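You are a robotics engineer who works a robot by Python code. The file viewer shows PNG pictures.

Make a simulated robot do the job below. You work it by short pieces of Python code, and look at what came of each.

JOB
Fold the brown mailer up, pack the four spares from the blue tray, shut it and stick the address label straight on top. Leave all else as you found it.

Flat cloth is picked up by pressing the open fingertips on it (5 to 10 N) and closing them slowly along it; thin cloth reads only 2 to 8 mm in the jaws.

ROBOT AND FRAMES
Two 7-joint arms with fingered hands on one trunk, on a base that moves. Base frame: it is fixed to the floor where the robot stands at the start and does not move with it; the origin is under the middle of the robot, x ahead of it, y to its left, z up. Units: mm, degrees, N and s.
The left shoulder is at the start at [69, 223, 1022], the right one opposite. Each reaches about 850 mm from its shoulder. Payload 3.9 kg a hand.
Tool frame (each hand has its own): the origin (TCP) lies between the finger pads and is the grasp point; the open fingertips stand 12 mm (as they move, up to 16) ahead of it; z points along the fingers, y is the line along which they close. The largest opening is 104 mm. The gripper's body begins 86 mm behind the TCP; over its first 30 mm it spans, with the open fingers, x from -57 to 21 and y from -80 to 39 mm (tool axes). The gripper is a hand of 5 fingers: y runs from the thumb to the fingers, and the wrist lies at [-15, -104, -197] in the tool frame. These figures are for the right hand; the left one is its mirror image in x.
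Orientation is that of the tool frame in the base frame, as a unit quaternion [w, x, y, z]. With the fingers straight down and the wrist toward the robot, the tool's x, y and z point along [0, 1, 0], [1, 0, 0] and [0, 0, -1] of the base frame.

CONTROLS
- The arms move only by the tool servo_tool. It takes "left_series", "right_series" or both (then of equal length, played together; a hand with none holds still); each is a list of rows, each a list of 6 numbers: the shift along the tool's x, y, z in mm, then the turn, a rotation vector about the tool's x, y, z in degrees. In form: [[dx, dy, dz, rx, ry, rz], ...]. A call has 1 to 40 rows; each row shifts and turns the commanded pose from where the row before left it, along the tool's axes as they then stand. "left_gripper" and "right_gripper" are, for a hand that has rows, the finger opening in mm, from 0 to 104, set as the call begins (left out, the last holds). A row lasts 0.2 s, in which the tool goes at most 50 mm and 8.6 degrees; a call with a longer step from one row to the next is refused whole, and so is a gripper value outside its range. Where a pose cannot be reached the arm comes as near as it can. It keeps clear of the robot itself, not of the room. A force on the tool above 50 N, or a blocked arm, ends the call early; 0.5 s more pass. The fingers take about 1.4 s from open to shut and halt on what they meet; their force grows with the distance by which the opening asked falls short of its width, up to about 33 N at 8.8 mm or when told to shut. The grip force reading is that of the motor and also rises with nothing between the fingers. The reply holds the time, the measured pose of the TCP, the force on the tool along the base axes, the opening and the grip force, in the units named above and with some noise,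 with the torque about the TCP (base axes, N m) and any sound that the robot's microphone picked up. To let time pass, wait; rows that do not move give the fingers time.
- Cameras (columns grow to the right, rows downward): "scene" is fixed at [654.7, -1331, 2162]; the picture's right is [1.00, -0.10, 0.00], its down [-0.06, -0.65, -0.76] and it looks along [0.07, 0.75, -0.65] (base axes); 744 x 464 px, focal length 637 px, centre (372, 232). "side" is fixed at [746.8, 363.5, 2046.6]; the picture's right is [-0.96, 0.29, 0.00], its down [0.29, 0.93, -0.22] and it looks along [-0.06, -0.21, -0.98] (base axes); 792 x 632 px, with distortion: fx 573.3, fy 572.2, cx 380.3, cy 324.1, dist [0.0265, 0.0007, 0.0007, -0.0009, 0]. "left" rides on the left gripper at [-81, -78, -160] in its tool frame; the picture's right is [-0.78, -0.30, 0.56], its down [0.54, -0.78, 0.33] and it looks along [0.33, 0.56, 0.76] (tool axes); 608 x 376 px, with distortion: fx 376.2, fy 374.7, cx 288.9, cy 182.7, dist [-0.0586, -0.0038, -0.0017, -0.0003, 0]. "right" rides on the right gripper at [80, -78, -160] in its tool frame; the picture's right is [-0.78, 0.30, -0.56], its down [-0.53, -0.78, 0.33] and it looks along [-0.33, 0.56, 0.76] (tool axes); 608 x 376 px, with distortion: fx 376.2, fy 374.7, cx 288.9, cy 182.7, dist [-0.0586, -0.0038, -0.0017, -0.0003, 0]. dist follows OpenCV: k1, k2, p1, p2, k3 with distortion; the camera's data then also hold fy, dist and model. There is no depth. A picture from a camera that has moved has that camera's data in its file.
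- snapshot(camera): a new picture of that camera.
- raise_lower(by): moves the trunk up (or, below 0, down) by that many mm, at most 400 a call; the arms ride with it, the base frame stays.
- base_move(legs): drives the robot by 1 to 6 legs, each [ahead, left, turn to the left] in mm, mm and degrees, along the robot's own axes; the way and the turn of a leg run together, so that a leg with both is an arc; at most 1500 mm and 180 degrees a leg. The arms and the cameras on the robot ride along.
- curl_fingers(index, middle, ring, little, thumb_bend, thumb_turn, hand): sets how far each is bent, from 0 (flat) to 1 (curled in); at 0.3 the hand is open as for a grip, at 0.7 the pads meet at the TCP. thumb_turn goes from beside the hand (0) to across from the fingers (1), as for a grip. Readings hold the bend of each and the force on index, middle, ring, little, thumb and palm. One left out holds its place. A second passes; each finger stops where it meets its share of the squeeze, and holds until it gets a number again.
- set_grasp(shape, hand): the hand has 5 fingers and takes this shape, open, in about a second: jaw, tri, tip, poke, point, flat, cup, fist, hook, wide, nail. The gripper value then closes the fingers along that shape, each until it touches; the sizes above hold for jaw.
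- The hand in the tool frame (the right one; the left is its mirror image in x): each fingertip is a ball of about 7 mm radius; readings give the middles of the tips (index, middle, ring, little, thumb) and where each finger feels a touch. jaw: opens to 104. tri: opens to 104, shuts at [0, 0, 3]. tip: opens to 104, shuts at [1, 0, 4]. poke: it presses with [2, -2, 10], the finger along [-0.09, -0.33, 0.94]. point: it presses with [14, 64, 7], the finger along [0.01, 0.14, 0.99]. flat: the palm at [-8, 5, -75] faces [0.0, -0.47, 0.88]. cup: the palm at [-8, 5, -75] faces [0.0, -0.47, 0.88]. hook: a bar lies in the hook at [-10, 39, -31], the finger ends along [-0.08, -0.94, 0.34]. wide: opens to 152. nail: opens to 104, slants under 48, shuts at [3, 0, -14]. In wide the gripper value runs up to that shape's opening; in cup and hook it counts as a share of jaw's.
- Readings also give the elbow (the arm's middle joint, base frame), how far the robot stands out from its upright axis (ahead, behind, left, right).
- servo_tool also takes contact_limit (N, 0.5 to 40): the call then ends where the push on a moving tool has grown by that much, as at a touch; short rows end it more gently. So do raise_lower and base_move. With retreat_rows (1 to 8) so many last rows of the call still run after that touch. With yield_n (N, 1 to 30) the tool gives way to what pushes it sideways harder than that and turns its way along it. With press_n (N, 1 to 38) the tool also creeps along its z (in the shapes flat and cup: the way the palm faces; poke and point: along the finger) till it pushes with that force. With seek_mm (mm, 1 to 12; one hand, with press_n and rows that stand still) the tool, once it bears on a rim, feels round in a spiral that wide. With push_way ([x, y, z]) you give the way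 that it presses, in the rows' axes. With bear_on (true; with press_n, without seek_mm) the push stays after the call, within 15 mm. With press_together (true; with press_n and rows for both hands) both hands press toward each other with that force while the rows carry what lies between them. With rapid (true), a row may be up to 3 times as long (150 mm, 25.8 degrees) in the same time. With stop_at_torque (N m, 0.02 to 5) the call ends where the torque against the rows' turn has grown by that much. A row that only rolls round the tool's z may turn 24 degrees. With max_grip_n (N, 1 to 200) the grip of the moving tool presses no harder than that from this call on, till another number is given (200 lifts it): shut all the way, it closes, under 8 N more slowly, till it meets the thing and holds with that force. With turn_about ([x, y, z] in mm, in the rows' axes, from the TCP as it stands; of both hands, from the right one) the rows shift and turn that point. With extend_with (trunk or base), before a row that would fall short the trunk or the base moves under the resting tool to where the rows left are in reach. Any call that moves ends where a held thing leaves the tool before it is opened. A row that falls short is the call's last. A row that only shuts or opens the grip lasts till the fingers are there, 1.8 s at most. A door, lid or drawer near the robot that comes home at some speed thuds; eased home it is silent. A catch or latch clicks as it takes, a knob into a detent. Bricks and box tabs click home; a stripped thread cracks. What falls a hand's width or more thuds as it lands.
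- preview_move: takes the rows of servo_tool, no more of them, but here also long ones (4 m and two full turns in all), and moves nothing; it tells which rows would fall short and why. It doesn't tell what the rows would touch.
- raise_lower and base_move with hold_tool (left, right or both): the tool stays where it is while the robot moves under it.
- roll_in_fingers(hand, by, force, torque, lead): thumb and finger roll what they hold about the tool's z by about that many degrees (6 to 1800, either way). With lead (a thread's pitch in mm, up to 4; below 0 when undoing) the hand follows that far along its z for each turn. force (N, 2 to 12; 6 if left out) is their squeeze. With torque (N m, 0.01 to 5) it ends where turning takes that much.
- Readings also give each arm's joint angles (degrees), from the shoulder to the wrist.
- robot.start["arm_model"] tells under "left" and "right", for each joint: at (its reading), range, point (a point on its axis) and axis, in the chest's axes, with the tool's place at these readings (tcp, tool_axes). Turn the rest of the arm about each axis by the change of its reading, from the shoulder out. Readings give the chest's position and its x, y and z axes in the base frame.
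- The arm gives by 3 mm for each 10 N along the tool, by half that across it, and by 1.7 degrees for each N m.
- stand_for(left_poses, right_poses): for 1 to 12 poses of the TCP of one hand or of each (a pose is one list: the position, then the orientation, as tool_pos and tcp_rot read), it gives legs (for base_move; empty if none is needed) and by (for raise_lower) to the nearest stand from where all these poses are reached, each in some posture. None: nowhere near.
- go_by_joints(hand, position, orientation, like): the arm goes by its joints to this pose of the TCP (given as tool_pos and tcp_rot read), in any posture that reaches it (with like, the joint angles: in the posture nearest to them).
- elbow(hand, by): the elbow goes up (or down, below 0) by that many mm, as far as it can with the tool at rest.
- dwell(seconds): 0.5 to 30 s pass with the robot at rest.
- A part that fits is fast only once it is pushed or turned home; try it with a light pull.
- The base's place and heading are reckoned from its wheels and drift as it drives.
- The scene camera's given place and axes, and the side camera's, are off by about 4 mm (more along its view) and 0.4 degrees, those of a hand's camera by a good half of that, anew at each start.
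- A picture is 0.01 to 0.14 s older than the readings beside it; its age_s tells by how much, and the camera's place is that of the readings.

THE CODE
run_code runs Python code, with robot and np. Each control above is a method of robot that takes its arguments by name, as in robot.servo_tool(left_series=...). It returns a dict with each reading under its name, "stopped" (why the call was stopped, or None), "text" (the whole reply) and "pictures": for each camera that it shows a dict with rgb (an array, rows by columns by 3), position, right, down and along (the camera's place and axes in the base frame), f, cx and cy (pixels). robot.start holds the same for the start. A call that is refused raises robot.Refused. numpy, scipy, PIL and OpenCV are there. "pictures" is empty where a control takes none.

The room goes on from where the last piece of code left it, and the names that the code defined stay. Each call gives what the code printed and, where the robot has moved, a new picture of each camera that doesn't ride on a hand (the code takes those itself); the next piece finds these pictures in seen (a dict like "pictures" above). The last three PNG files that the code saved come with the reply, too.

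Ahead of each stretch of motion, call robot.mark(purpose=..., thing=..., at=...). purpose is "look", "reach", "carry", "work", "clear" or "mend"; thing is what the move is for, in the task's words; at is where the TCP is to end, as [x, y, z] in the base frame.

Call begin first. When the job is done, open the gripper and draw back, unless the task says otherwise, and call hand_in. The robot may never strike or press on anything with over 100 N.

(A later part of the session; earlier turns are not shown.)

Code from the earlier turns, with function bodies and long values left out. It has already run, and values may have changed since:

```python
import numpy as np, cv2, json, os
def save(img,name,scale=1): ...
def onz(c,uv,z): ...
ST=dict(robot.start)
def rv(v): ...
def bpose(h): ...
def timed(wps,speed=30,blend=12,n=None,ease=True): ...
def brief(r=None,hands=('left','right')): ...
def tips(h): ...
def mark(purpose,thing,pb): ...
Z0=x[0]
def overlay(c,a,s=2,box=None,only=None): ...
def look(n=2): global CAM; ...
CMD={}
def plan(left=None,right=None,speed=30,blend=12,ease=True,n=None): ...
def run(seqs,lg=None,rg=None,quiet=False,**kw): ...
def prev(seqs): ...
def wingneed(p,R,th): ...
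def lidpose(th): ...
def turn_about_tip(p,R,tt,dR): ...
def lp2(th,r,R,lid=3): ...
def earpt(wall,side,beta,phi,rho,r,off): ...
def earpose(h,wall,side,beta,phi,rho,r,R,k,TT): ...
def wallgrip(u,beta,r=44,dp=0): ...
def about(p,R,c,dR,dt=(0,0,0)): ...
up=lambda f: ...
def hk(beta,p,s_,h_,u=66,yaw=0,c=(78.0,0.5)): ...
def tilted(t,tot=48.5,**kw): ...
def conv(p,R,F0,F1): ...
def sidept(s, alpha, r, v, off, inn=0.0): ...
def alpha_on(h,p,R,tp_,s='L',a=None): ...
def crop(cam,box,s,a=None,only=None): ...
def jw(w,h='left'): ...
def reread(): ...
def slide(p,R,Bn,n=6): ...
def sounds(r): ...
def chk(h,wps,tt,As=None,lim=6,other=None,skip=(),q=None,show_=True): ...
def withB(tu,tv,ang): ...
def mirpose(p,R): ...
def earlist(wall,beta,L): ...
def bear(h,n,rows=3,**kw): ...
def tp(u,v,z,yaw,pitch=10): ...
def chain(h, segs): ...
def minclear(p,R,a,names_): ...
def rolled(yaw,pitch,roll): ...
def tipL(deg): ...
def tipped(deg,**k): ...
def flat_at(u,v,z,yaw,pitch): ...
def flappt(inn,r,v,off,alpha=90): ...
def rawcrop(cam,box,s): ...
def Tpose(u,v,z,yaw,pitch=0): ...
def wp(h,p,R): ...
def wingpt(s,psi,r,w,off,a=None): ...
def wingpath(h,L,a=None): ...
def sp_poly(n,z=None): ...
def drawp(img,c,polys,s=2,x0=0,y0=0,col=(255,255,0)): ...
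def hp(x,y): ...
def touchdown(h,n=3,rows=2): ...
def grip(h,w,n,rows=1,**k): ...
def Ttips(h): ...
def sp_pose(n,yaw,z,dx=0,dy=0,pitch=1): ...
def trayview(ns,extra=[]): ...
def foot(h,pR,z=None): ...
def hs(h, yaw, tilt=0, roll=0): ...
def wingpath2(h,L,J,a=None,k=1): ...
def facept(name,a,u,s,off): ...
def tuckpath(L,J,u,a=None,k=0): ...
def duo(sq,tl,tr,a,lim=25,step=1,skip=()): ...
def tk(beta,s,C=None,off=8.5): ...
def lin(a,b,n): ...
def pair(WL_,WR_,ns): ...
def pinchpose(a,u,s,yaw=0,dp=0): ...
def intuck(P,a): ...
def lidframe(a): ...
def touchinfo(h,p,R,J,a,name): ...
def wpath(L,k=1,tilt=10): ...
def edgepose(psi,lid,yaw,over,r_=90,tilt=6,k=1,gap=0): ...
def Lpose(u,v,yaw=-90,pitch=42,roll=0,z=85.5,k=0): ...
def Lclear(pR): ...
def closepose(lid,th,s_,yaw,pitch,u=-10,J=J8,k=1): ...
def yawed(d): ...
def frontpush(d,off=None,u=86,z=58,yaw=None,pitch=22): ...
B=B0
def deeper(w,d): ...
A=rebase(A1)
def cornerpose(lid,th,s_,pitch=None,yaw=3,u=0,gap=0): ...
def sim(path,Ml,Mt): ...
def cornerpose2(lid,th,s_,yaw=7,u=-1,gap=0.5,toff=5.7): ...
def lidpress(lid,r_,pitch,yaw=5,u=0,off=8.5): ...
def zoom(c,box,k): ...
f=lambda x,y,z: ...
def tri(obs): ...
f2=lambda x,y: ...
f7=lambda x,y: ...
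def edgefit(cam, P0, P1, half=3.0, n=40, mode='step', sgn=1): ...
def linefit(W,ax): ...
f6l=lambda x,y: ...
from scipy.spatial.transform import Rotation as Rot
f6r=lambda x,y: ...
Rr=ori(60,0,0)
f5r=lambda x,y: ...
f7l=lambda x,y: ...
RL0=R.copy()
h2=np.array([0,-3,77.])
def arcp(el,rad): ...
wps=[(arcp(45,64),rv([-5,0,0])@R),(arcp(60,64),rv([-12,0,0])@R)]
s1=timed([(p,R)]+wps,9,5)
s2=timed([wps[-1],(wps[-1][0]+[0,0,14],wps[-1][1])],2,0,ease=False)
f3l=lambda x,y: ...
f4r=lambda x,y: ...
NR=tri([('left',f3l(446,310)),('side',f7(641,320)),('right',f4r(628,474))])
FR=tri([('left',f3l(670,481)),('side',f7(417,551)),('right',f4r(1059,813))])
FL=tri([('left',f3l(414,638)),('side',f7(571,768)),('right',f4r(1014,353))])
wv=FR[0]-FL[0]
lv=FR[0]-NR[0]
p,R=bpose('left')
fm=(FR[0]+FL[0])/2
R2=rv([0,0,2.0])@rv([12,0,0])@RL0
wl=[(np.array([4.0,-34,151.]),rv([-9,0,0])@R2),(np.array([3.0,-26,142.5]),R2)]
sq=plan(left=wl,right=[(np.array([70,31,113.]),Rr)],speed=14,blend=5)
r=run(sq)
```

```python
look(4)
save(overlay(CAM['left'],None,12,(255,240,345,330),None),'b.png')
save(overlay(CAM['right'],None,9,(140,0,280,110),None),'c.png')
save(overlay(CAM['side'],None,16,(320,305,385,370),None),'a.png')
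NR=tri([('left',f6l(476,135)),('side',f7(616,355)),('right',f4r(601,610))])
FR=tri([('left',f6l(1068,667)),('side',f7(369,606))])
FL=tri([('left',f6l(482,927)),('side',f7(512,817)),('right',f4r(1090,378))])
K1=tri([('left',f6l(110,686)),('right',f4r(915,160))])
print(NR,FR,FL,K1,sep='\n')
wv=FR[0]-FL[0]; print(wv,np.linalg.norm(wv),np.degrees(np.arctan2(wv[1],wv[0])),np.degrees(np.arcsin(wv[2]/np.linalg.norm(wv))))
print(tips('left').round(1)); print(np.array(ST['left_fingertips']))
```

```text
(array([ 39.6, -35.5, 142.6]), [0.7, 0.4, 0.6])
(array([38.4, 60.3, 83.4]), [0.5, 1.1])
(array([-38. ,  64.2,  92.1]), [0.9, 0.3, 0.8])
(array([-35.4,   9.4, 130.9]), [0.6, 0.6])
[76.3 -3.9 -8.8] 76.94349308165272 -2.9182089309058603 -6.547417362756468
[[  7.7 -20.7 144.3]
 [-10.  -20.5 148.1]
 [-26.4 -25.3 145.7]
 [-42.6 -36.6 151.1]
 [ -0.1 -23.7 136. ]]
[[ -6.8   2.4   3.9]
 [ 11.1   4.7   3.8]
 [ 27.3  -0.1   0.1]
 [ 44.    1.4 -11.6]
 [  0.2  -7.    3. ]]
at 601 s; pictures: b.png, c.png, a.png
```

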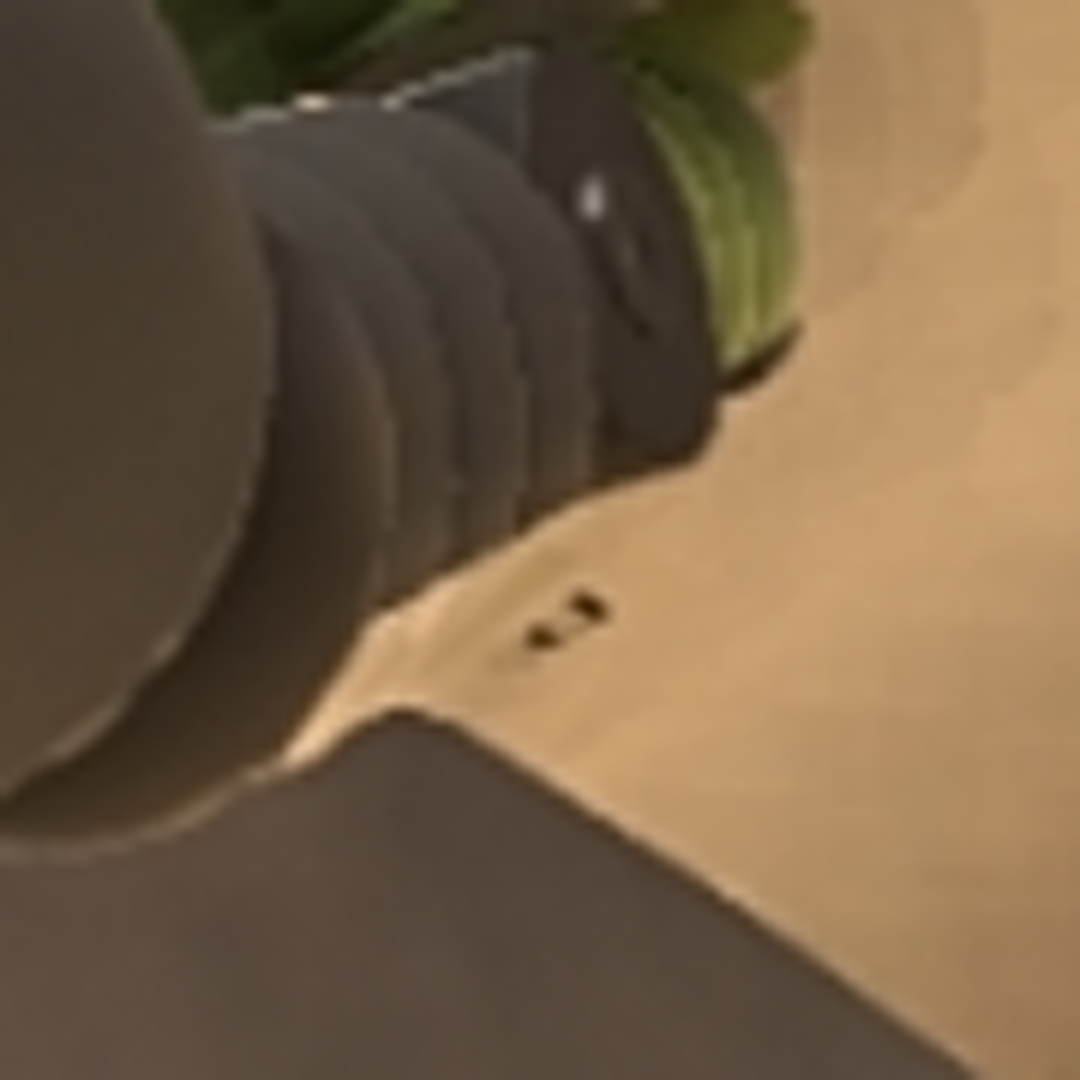

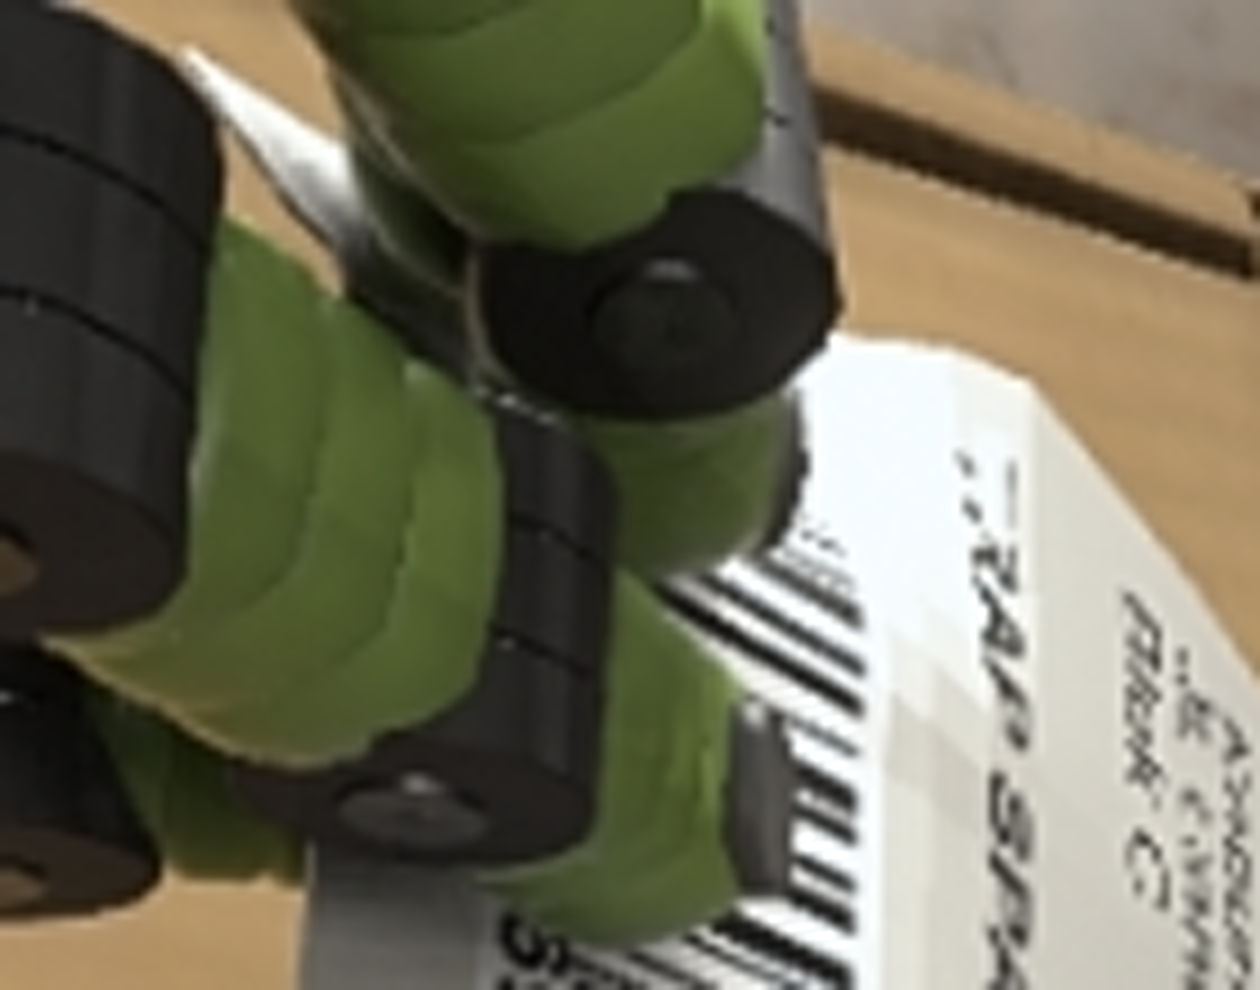

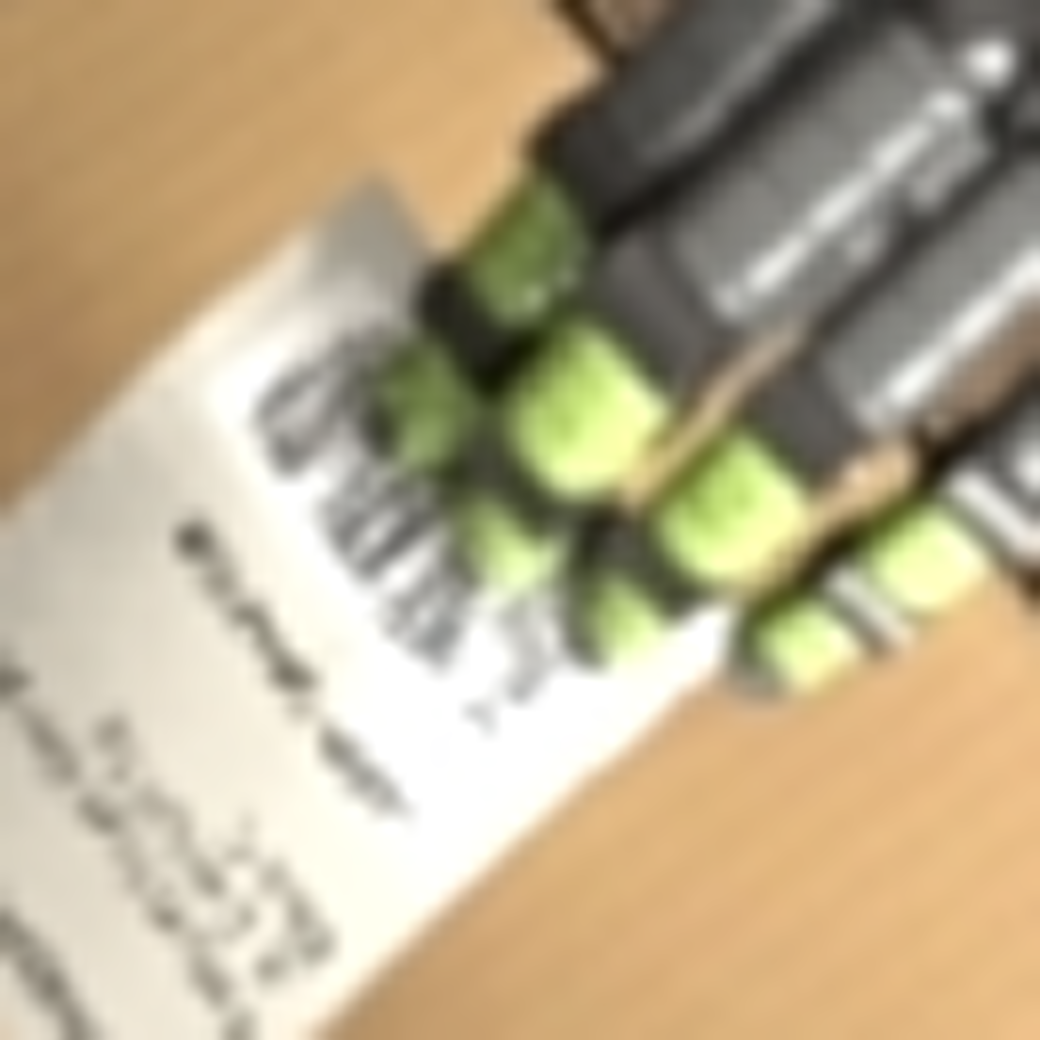

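```python
p,R=bpose('left')
w0=wv/np.linalg.norm(wv); wt=np.array([np.cos(np.radians(.25)),np.sin(np.radians(.25)),0])
ax=np.cross(w0,wt); Rc=Rot.from_rotvec(ax/np.linalg.norm(ax)*np.arcsin(np.linalg.norm(ax))).as_matrix()
R3=Rc@R; off=Rc@((FR[0]+FL[0])/2-p); print(off,np.linalg.norm(off))
TL=np.array(ST['left_fingertips'])
far=np.array([3,62.5,77.5]); L0=np.linalg.norm(off)
Lw=[(np.array([far[0]-off[0],far[1]-off[1],139.]),R3)]
for z,dp,rad in((133,0,L0),(126,-2,L0+.6),(118,-6,L0+.8),(108,-12,L0)):
    Lw.append((np.array([far[0]-off[0],far[1]-np.sqrt(rad**2-(z-far[2])**2),z]),rv([dp,0,0])@R3))
print([w[0] for w in Lw])
chk('left',Lw,TL,A,lim=12)
CMD.pop('left',None)
sq=plan(left=Lw,speed=7,blend=3); print(len(sq['left']))
mark('carry','address label',Lw[-1][0])
r=run(sq)
look(3)
save(overlay(CAM['side'],None,7,(255,265,435,435),None),'a.png')
save(overlay(CAM['left'],None,7,(270,190,450,330),None),'b.png')
save(overlay(CAM['right'],None,4,(20,0,330,300),None),'c.png')
```

```text
[  0.9  87.5 -55.6] 103.66143495562075
[array([  2.1, -25. , 139. ]), array([  2.1, -25.1, 133. ]), array([  2.1, -29.8, 126. ]), array([  2.1, -33.8, 118. ]), array([  2.1, -36.6, 108. ])]
0 [  2 -25 139] q [ 29  18 -74  98  95  71 -78] err 0 0 elb [-264 -383  103] {}
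1 [  2 -25 133] q [ 21  15 -64  97  88  63 -77] err 0 0 elb [-244 -416   83] {'thumb/front': 12}
2 [  2 -30 126] q [ 16  13 -60  98  86  58 -79] err 0 0 elb [-234 -437   74] {'thumb/front': 8}
3 [  2 -34 118] q [ 14  12 -57 100  89  55 -83] err 0 0 elb [-229 -450   69] {'thumb/front': 8}
4 [  2 -37 108] q [ 12  12 -55 103  98  53 -91] err 0 0 elb [-225 -457   67] {'thumb/front': 4, 'thumb_tip/front': 9, 'thumb/lid': 10, 'thumb_tip/lid': 10, 'thumb/tuck': 10, 'thumb_tip/tuck': 10}
17
left off aim by [1.  2.  1.9]
  # left_touch: [[-7.3, -1.3, 2.9], [10.8, -1.1, 2.8], -, -, [0.1, -1.9, 2.6]]
  # left joints allow a turn about the tool's z of: [110.0, -100.0]
  # stops so far: 1, the hardest at 52 N
left p [  3.  -34.6 109.9] F [ 0.1 -0.4 -0.4] w 0.1 ff [6.2, 3.4, 0.1, 0.1, 9.8, 0.0] q [ 48.  20. -98. 103. 121.  89. -78.]
at 605 s; pictures: scene, side, a.png, b.png, c.png
```

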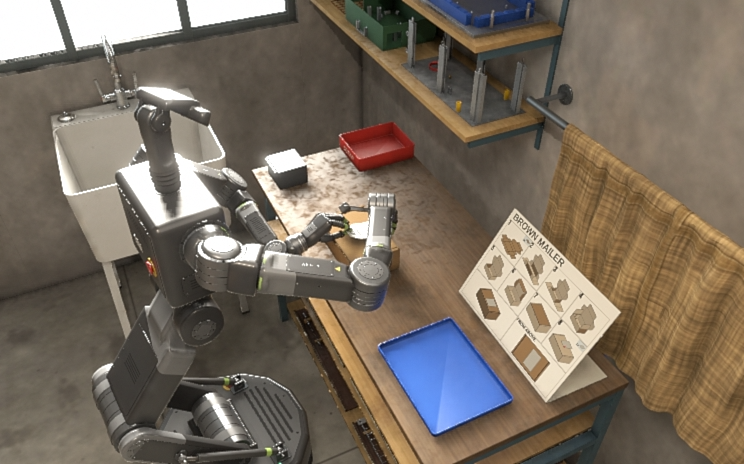

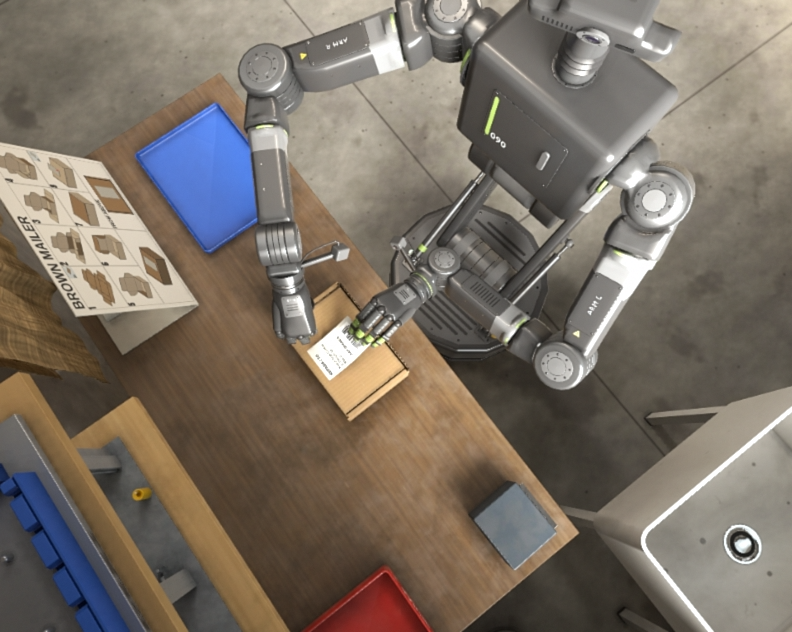

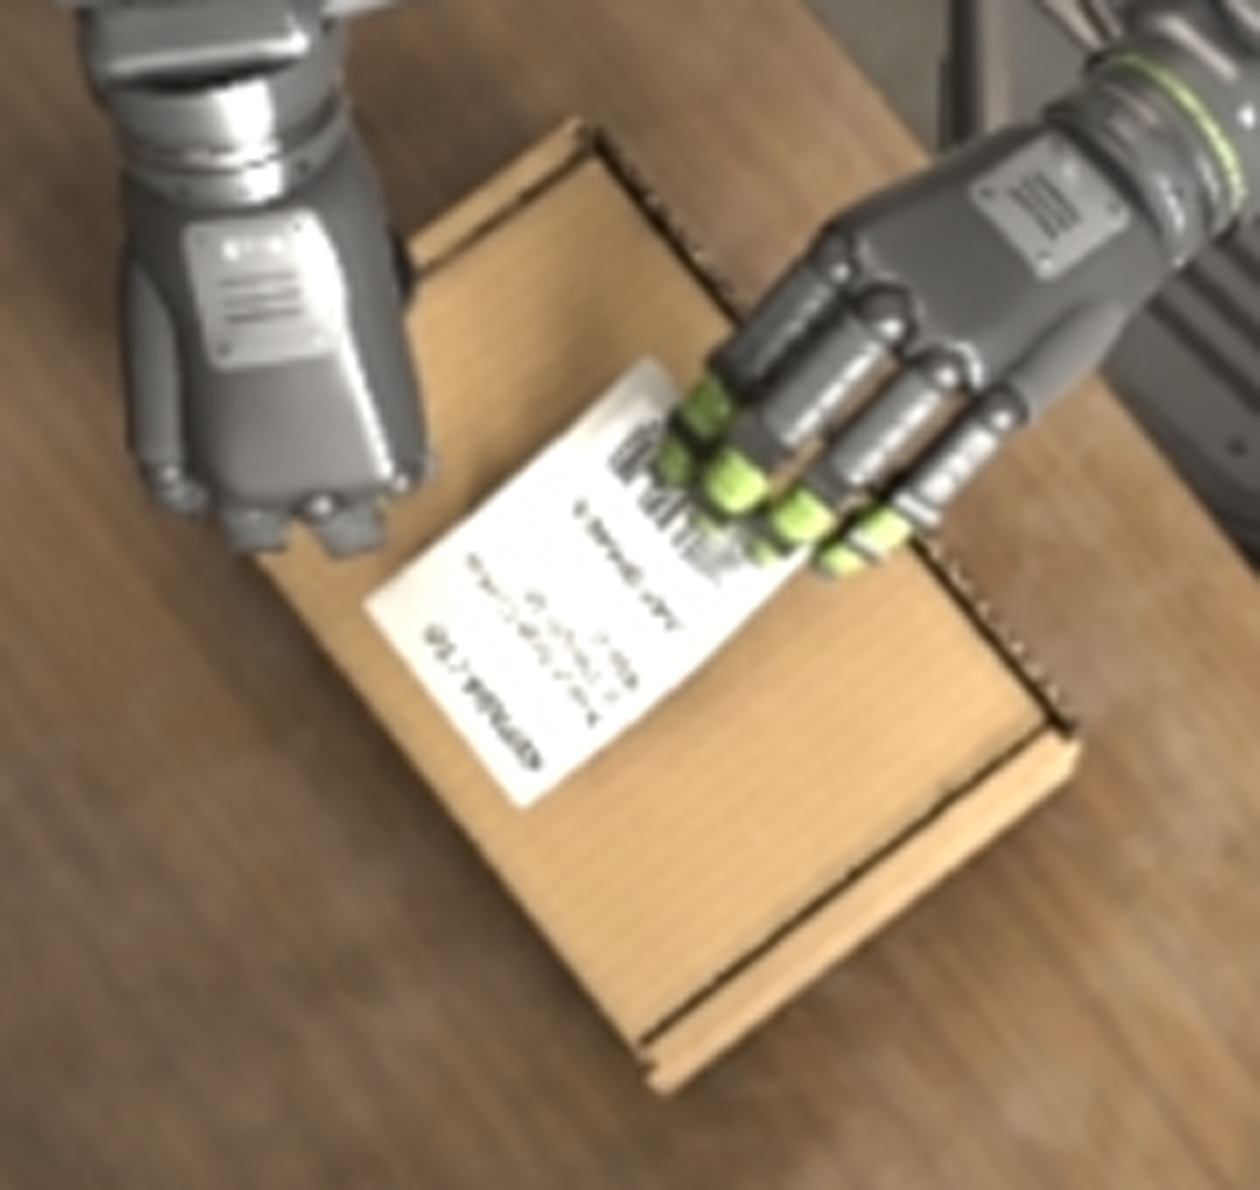

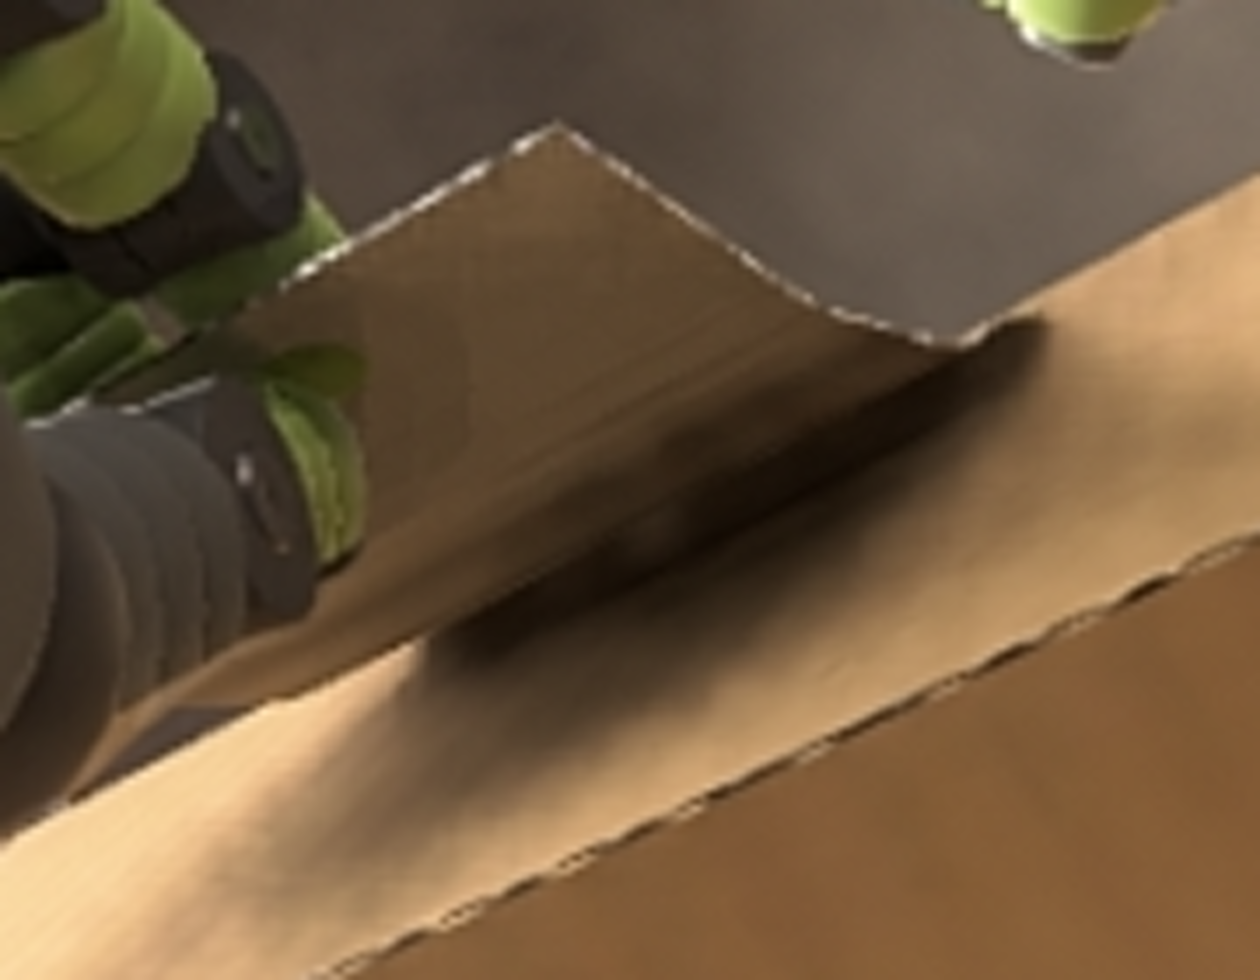

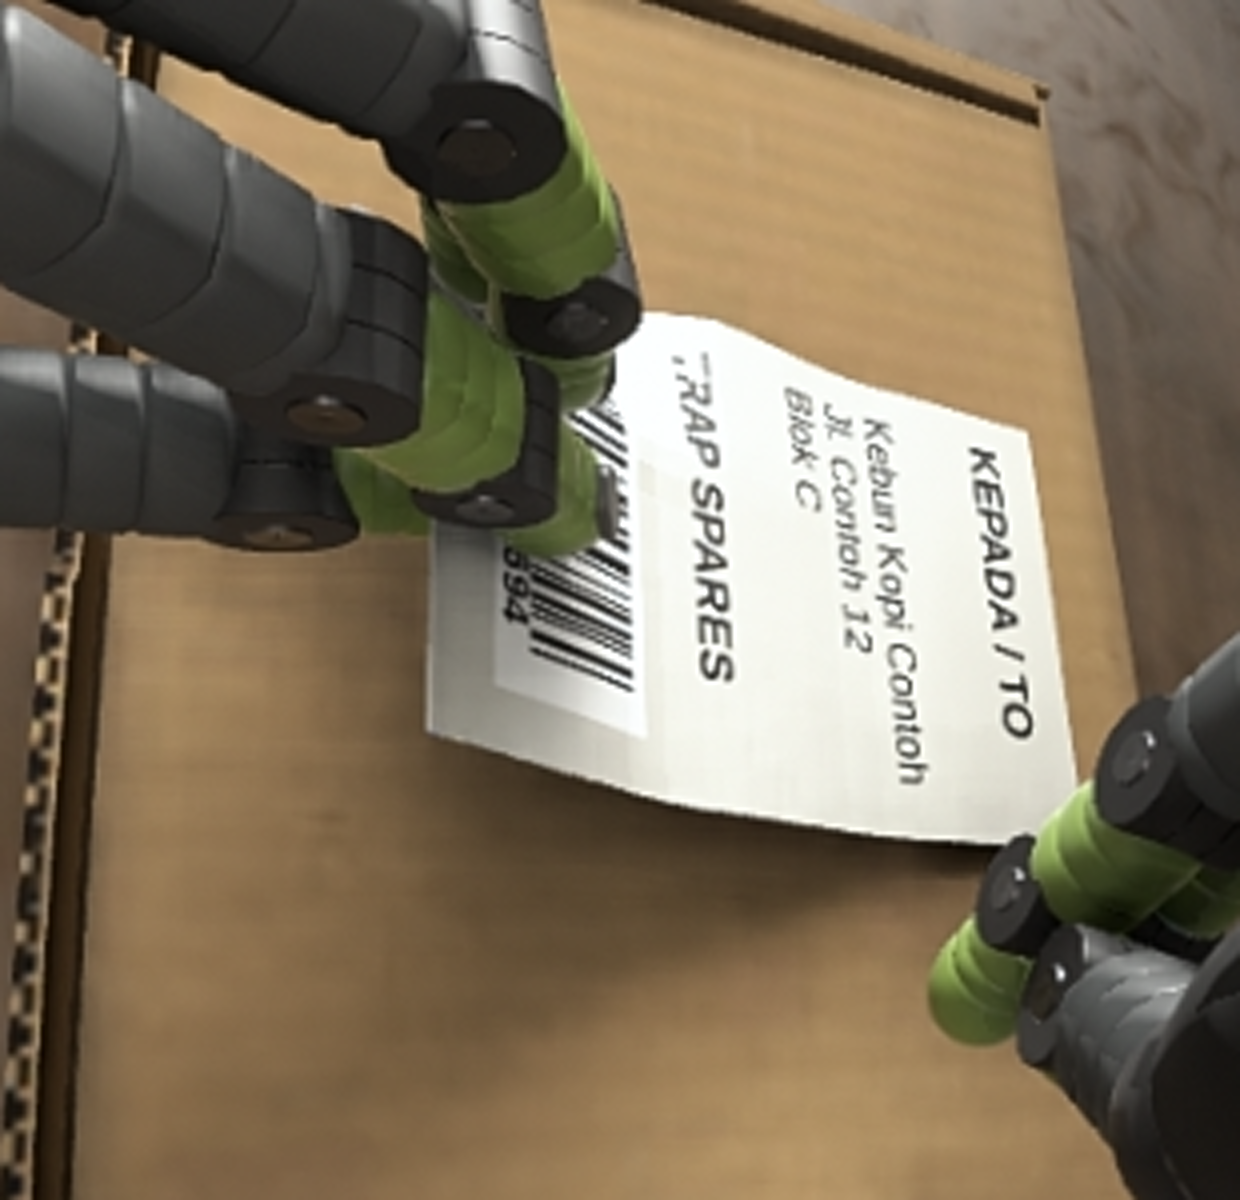

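```python
a_=B.l(onz(CAM['side'],[f7(362,606),f7(523,812)],Z0+78)); print(a_)
print('side far edge',linefit(edgefit('side',a_[0]+[-4,0,0],a_[1]+[4,0,0],half=2),0))
print('side back',linefit(edgefit('side',np.array([-100,77,78.]),np.array([50,77,78.])),0))
b_=B.l(onz(CAM['right'],[f4r(1028,440),f4r(1076,770)],Z0+78)); print(b_)
print('right far edge',linefit(edgefit('right',b_[0],b_[1],half=3),0))
c_=B.l(onz(CAM['right'],[f4r(1047,140),f4r(1135,680)],Z0+78)); print(c_)
print('right back',linefit(edgefit('right',c_[0],c_[1],half=3),0))
FR=tri([('left',f7l(1000,322)),('side',f7(362,606))]); print(FR)
print(tri([('side',f7(523,812)),('right',f4r(1027,432))]))
print(tri([('side',f7(648,354)),('right',f4r(426,732)),('left',f7l(557,120))]))
```

```text
[[ 39.6  61.7  78. ]
 [-36.9  60.9  78. ]]
side far edge ang 0.04 off 61.4 sd 0.12
side back ang 0.28 off 77.2 sd 0.10
[[-33.8  60.   78. ]
 [ 26.   60.7  78. ]]
right far edge ang 0.26 off 60.4 sd 0.12
[[-103.2   74.1   78. ]
 [   9.    75.4   78. ]]
right back ang 0.42 off 75.3 sd 0.11
(array([37.9, 61.4, 79.7]), [0.5, 1.3])
(array([-36.6,  61.1,  76.5]), [0.2, 0.1])
(array([ 41.6, -44.6, 114.5]), [1.3, 0.3, 0.8])
at 605 s; pictures: none, as the robot has not moved
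```

```python
CMD.pop('right',None)
wps=[(np.array([8,45,106.]),Rr),(np.array([4,45,93.]),Rr)]
mark('work','address label',np.array([4,45,87.]))
r=run(plan(right=wps,speed=16,blend=8),quiet=True)
r=bear('right',16,rows=7); brief(r)
print(tips('right').round(1))
look(2)
save(overlay(CAM['side'],None,7,(255,265,435,435),None),'a.png')
save(overlay(CAM['left'],None,7,(270,190,450,330),None),'b.png')
save(overlay(CAM['right'],None,3,(0,0,400,376),None),'c.png')
```

```text
# left_mean force: [1.11, 1.01, -0.65]
  # left_touch: [[-6.9, -3.2, 3.0], [11.2, -1.4, 2.8], -, -, [-1.4, -2.5, 3.1]]
  # right_mean force: [-0.42, -1.83, 11.11]
  # right joints allow a turn about the tool's z of: [150.0, -70.0]
  # stops so far: 1, the hardest at 52 N
left p [  2.9 -34.6 109.5] F [-1.3  2.3 -1.4] w 0.1 ff [5.8, 3.3, 0.0, 0.1, 9.2, 0.0] q [ 48.  20. -98. 103. 121.  89. -78.]
right p [ 2.8 45.3 87.8] F [ 1.7 -1.  16.5] w 0.1 ff [0.0, 0.0, 0.0, 0.0, 0.1, 0.0] q [ 75.  24. -83.  79.  75. -50.   1.]
[[  0.3  38.7  85.5]
 [  6.5  54.1  86.8]
 [ 13.   72.4  87.5]
 [ 19.3  85.4 100.4]
 [ -2.3  47.8  88.8]]
at 608 s; pictures: scene, side, a.png, b.png, c.png
```

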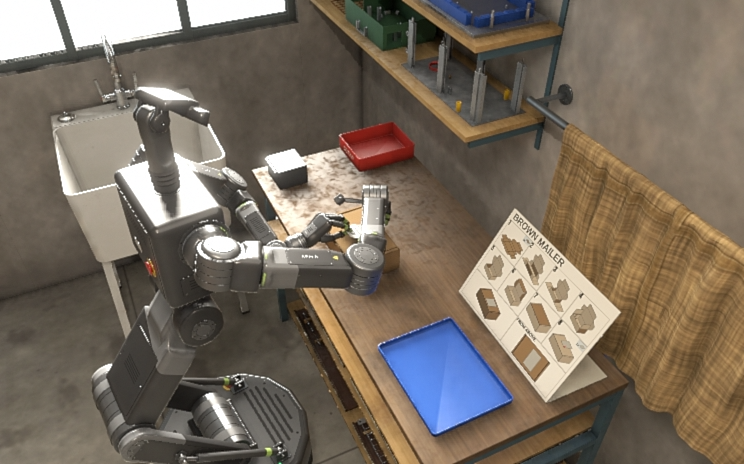

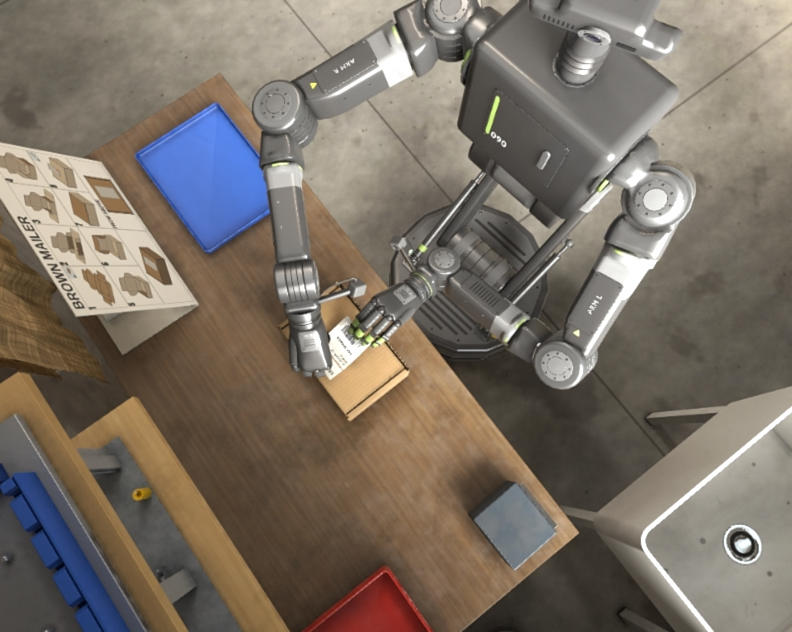

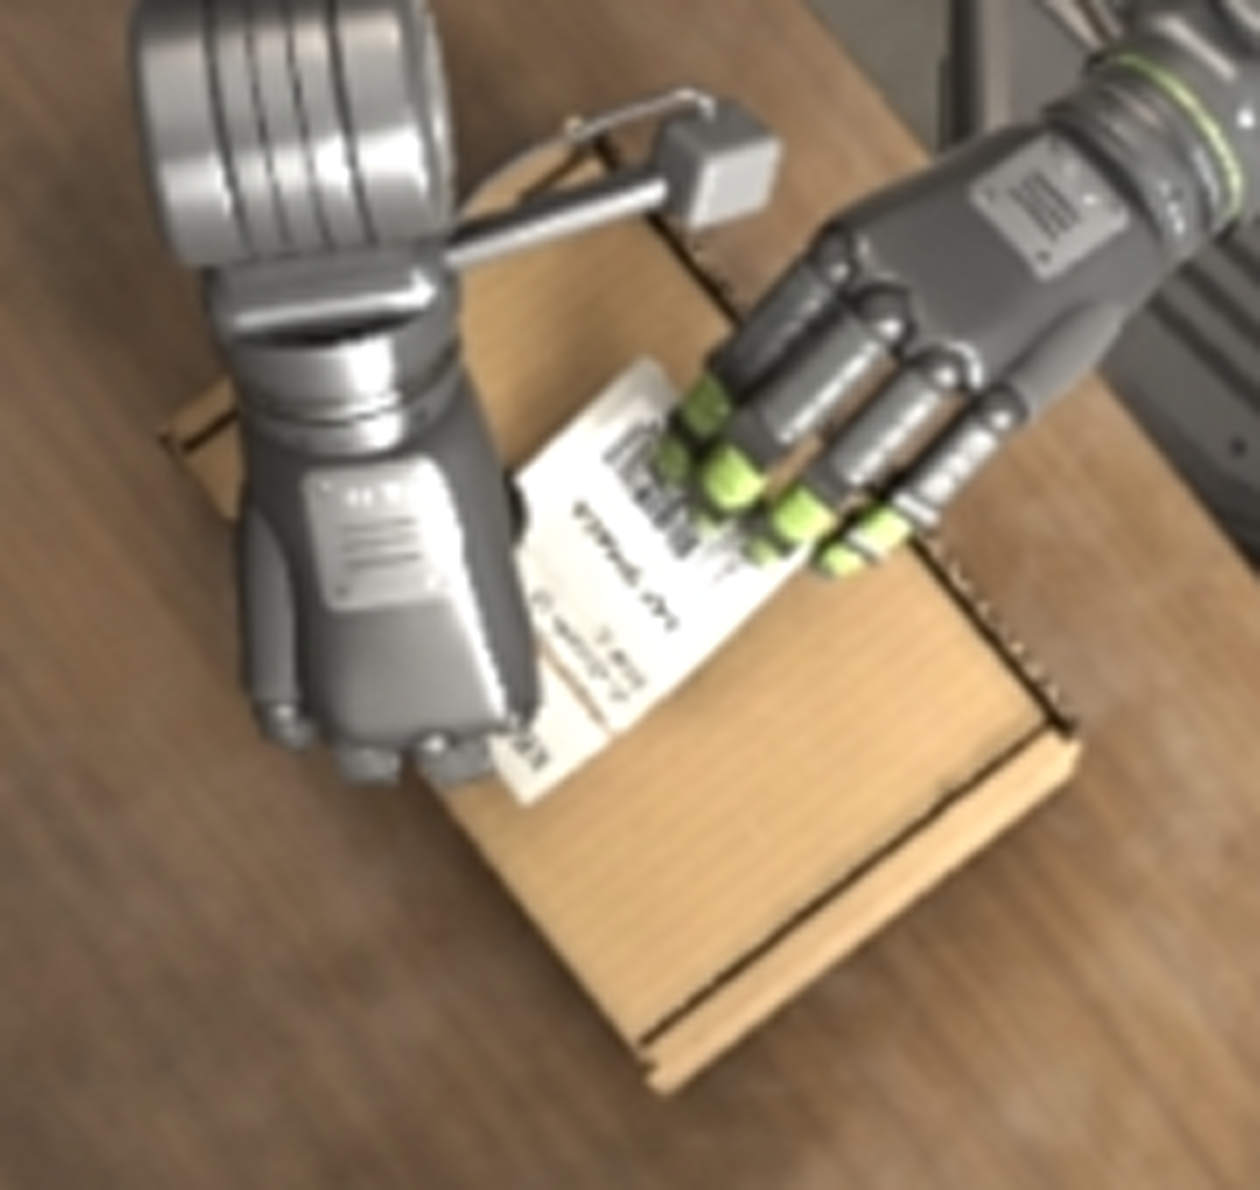

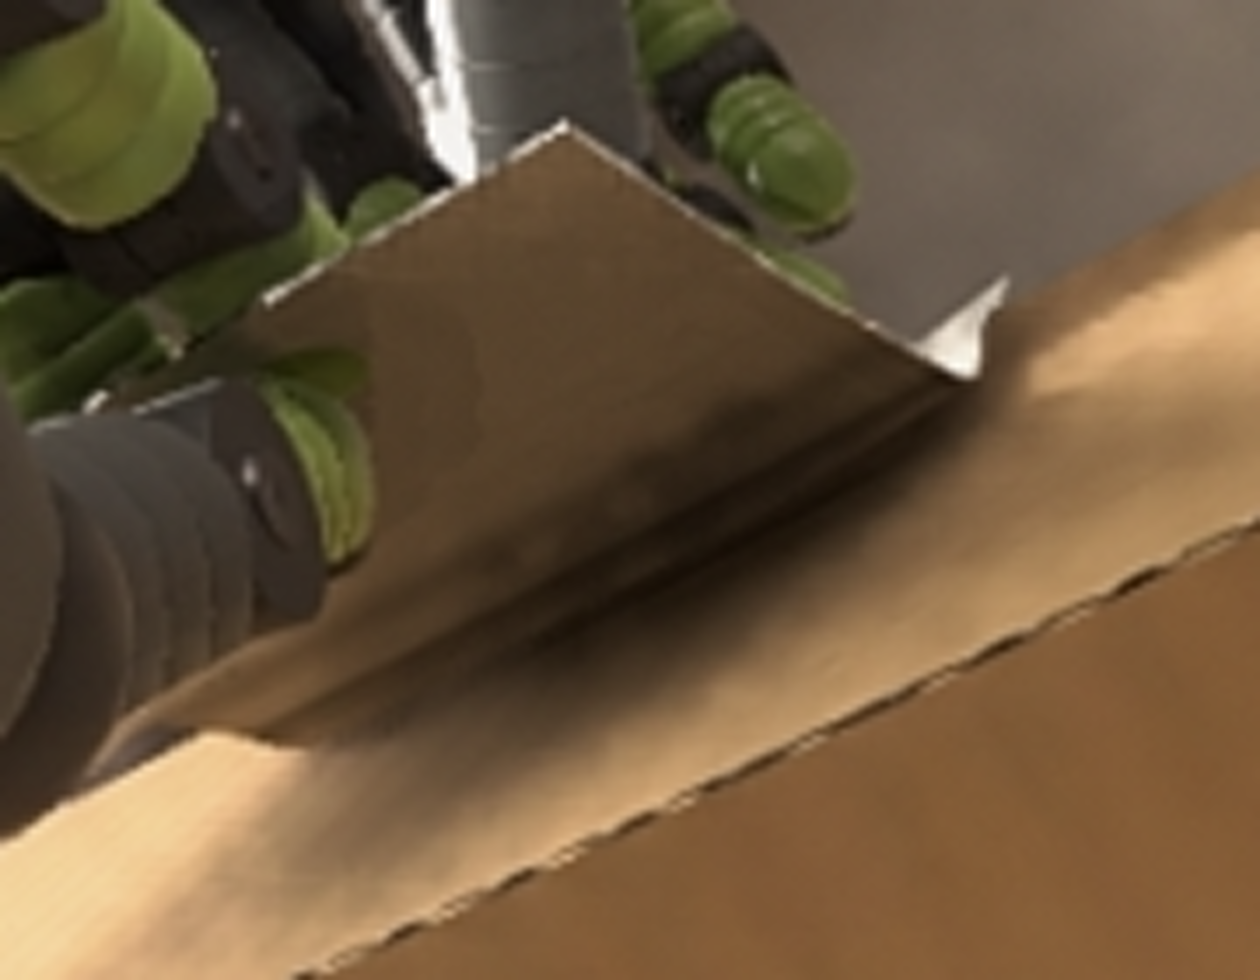

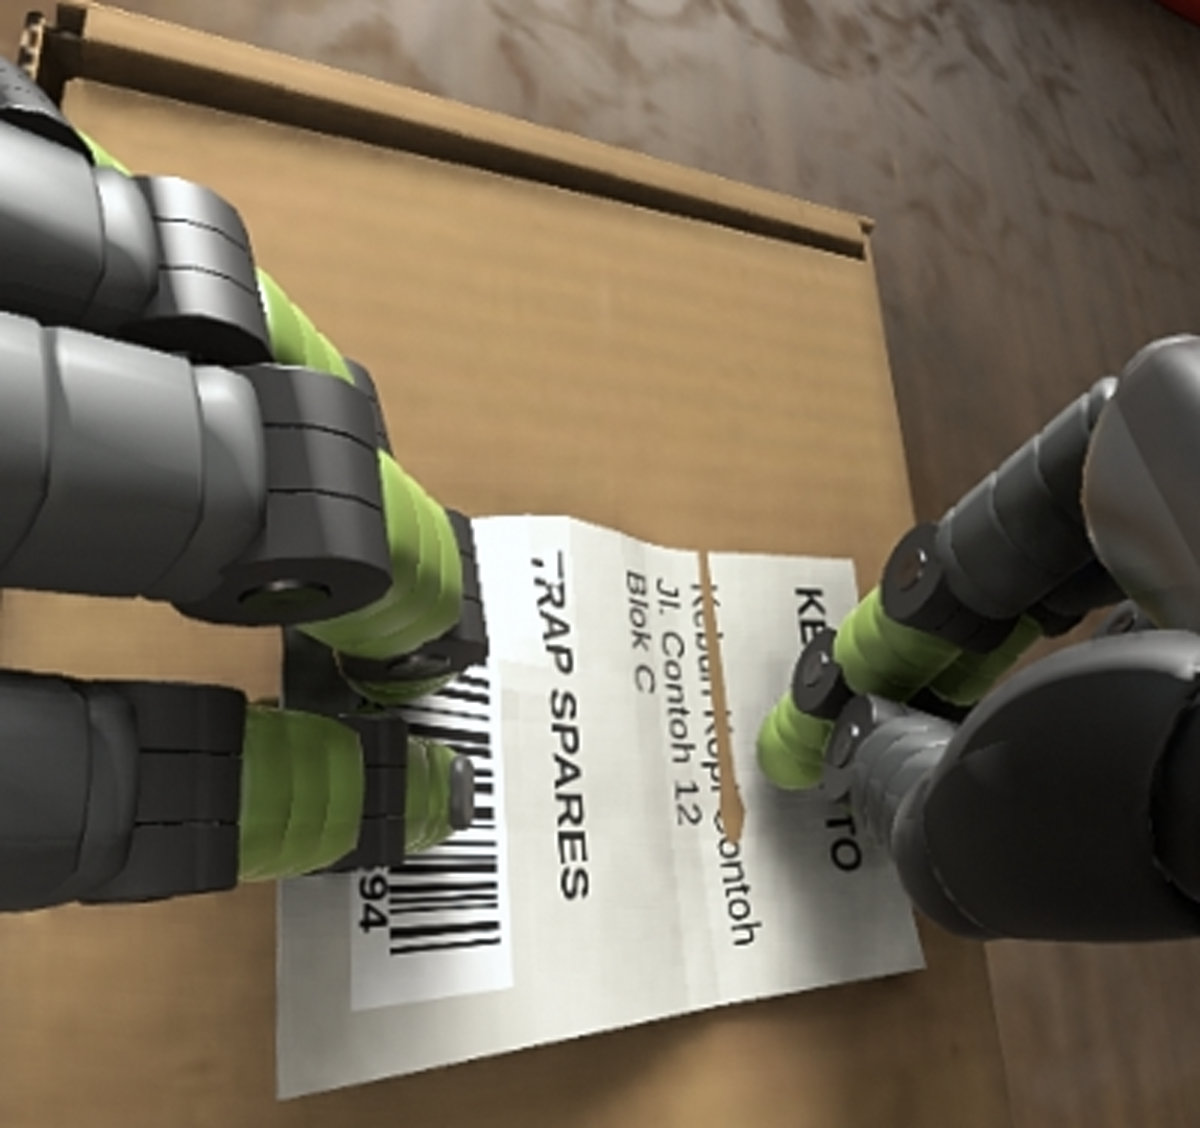

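```python
CMD.pop('left',None)
p,R=bpose('left')
mark('clear','address label',p+[0,-16,1])
r=grip('left',14,12,rows=5); brief(r)
look(1); im1=overlay(CAM['left'],None,5,(270,190,450,330),None)
p,R=bpose('left')
s1=timed([(p,R),(p+[0,-16,0.5],R)],1.3,0,ease=False)
r=run({'left':s1},contact_limit=3.5); brief(None,['right'])
look(2)
save(overlay(CAM['side'],None,7,(255,265,435,435),None),'a.png')
save(np.vstack([im1,overlay(CAM['left'],None,5,(270,190,450,330),None)]),'b.png')
save(overlay(CAM['right'],None,3,(0,0,400,376),None),'c.png')
```

```text
# left_mean force: [0.51, 0.69, -0.19]
  # left_touch: [-, -, -, -, [-0.2, -9.4, 5.0]]
  # right_mean force: [0.03, -2.28, 15.74]
  # left joints allow a turn about the tool's z of: [110.0, -100.0]
  # stops so far: 1, the hardest at 52 N
left p [  3.1 -35.1 108.5] F [-0.8 -0.1 -0.1] w 13.7 ff [0.1, 0.0, 0.0, 0.0, 0.5, 0.0] q [ 48.  20. -98. 103. 121.  89. -78.]
right p [ 2.7 45.2 87.8] F [ 1.2 -0.5 15.7] w 0.1 ff [0.1, 0.0, 0.0, 0.0, 0.0, 0.1] q [ 75.  24. -83.  79.  75. -50.   1.]
left off aim by [-0.  12.6 -1.8]
STOPPED: stopped in row 6 (left hand): the force on the tool changed by as much as was asked; the commanded pose now lies on the row's line, as far along as the tool got
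  # left_touch: [-, -, -, -, [0.2, -10.1, 1.7]]
  # left joints allow a turn about the tool's z of: [100.0, -100.0]
  # stops so far: 1, the hardest at 52 N
  # stopped in row 6 (left hand): the force on the tool changed by as much as was asked; the commanded pose now lies on the row's line, as far along as the tool got
left p [  3.1 -38.5 107.2] F [-0.2  1.5  0.8] w 16.4 ff [0.0, 0.0, 0.0, 0.0, 0.3, 0.1] q [ 47.  20. -98. 103. 121.  89. -79.]
right p [ 2.6 45.3 87.8] F [ 0.9 -0.8 15.1] w 0.1 ff [0.0, 0.0, 0.1, 0.0, 0.0, 0.0] q [ 75.  24. -83.  79.  75. -50.   1.]
at 613 s; pictures: scene, side, a.png, b.png, c.png
```

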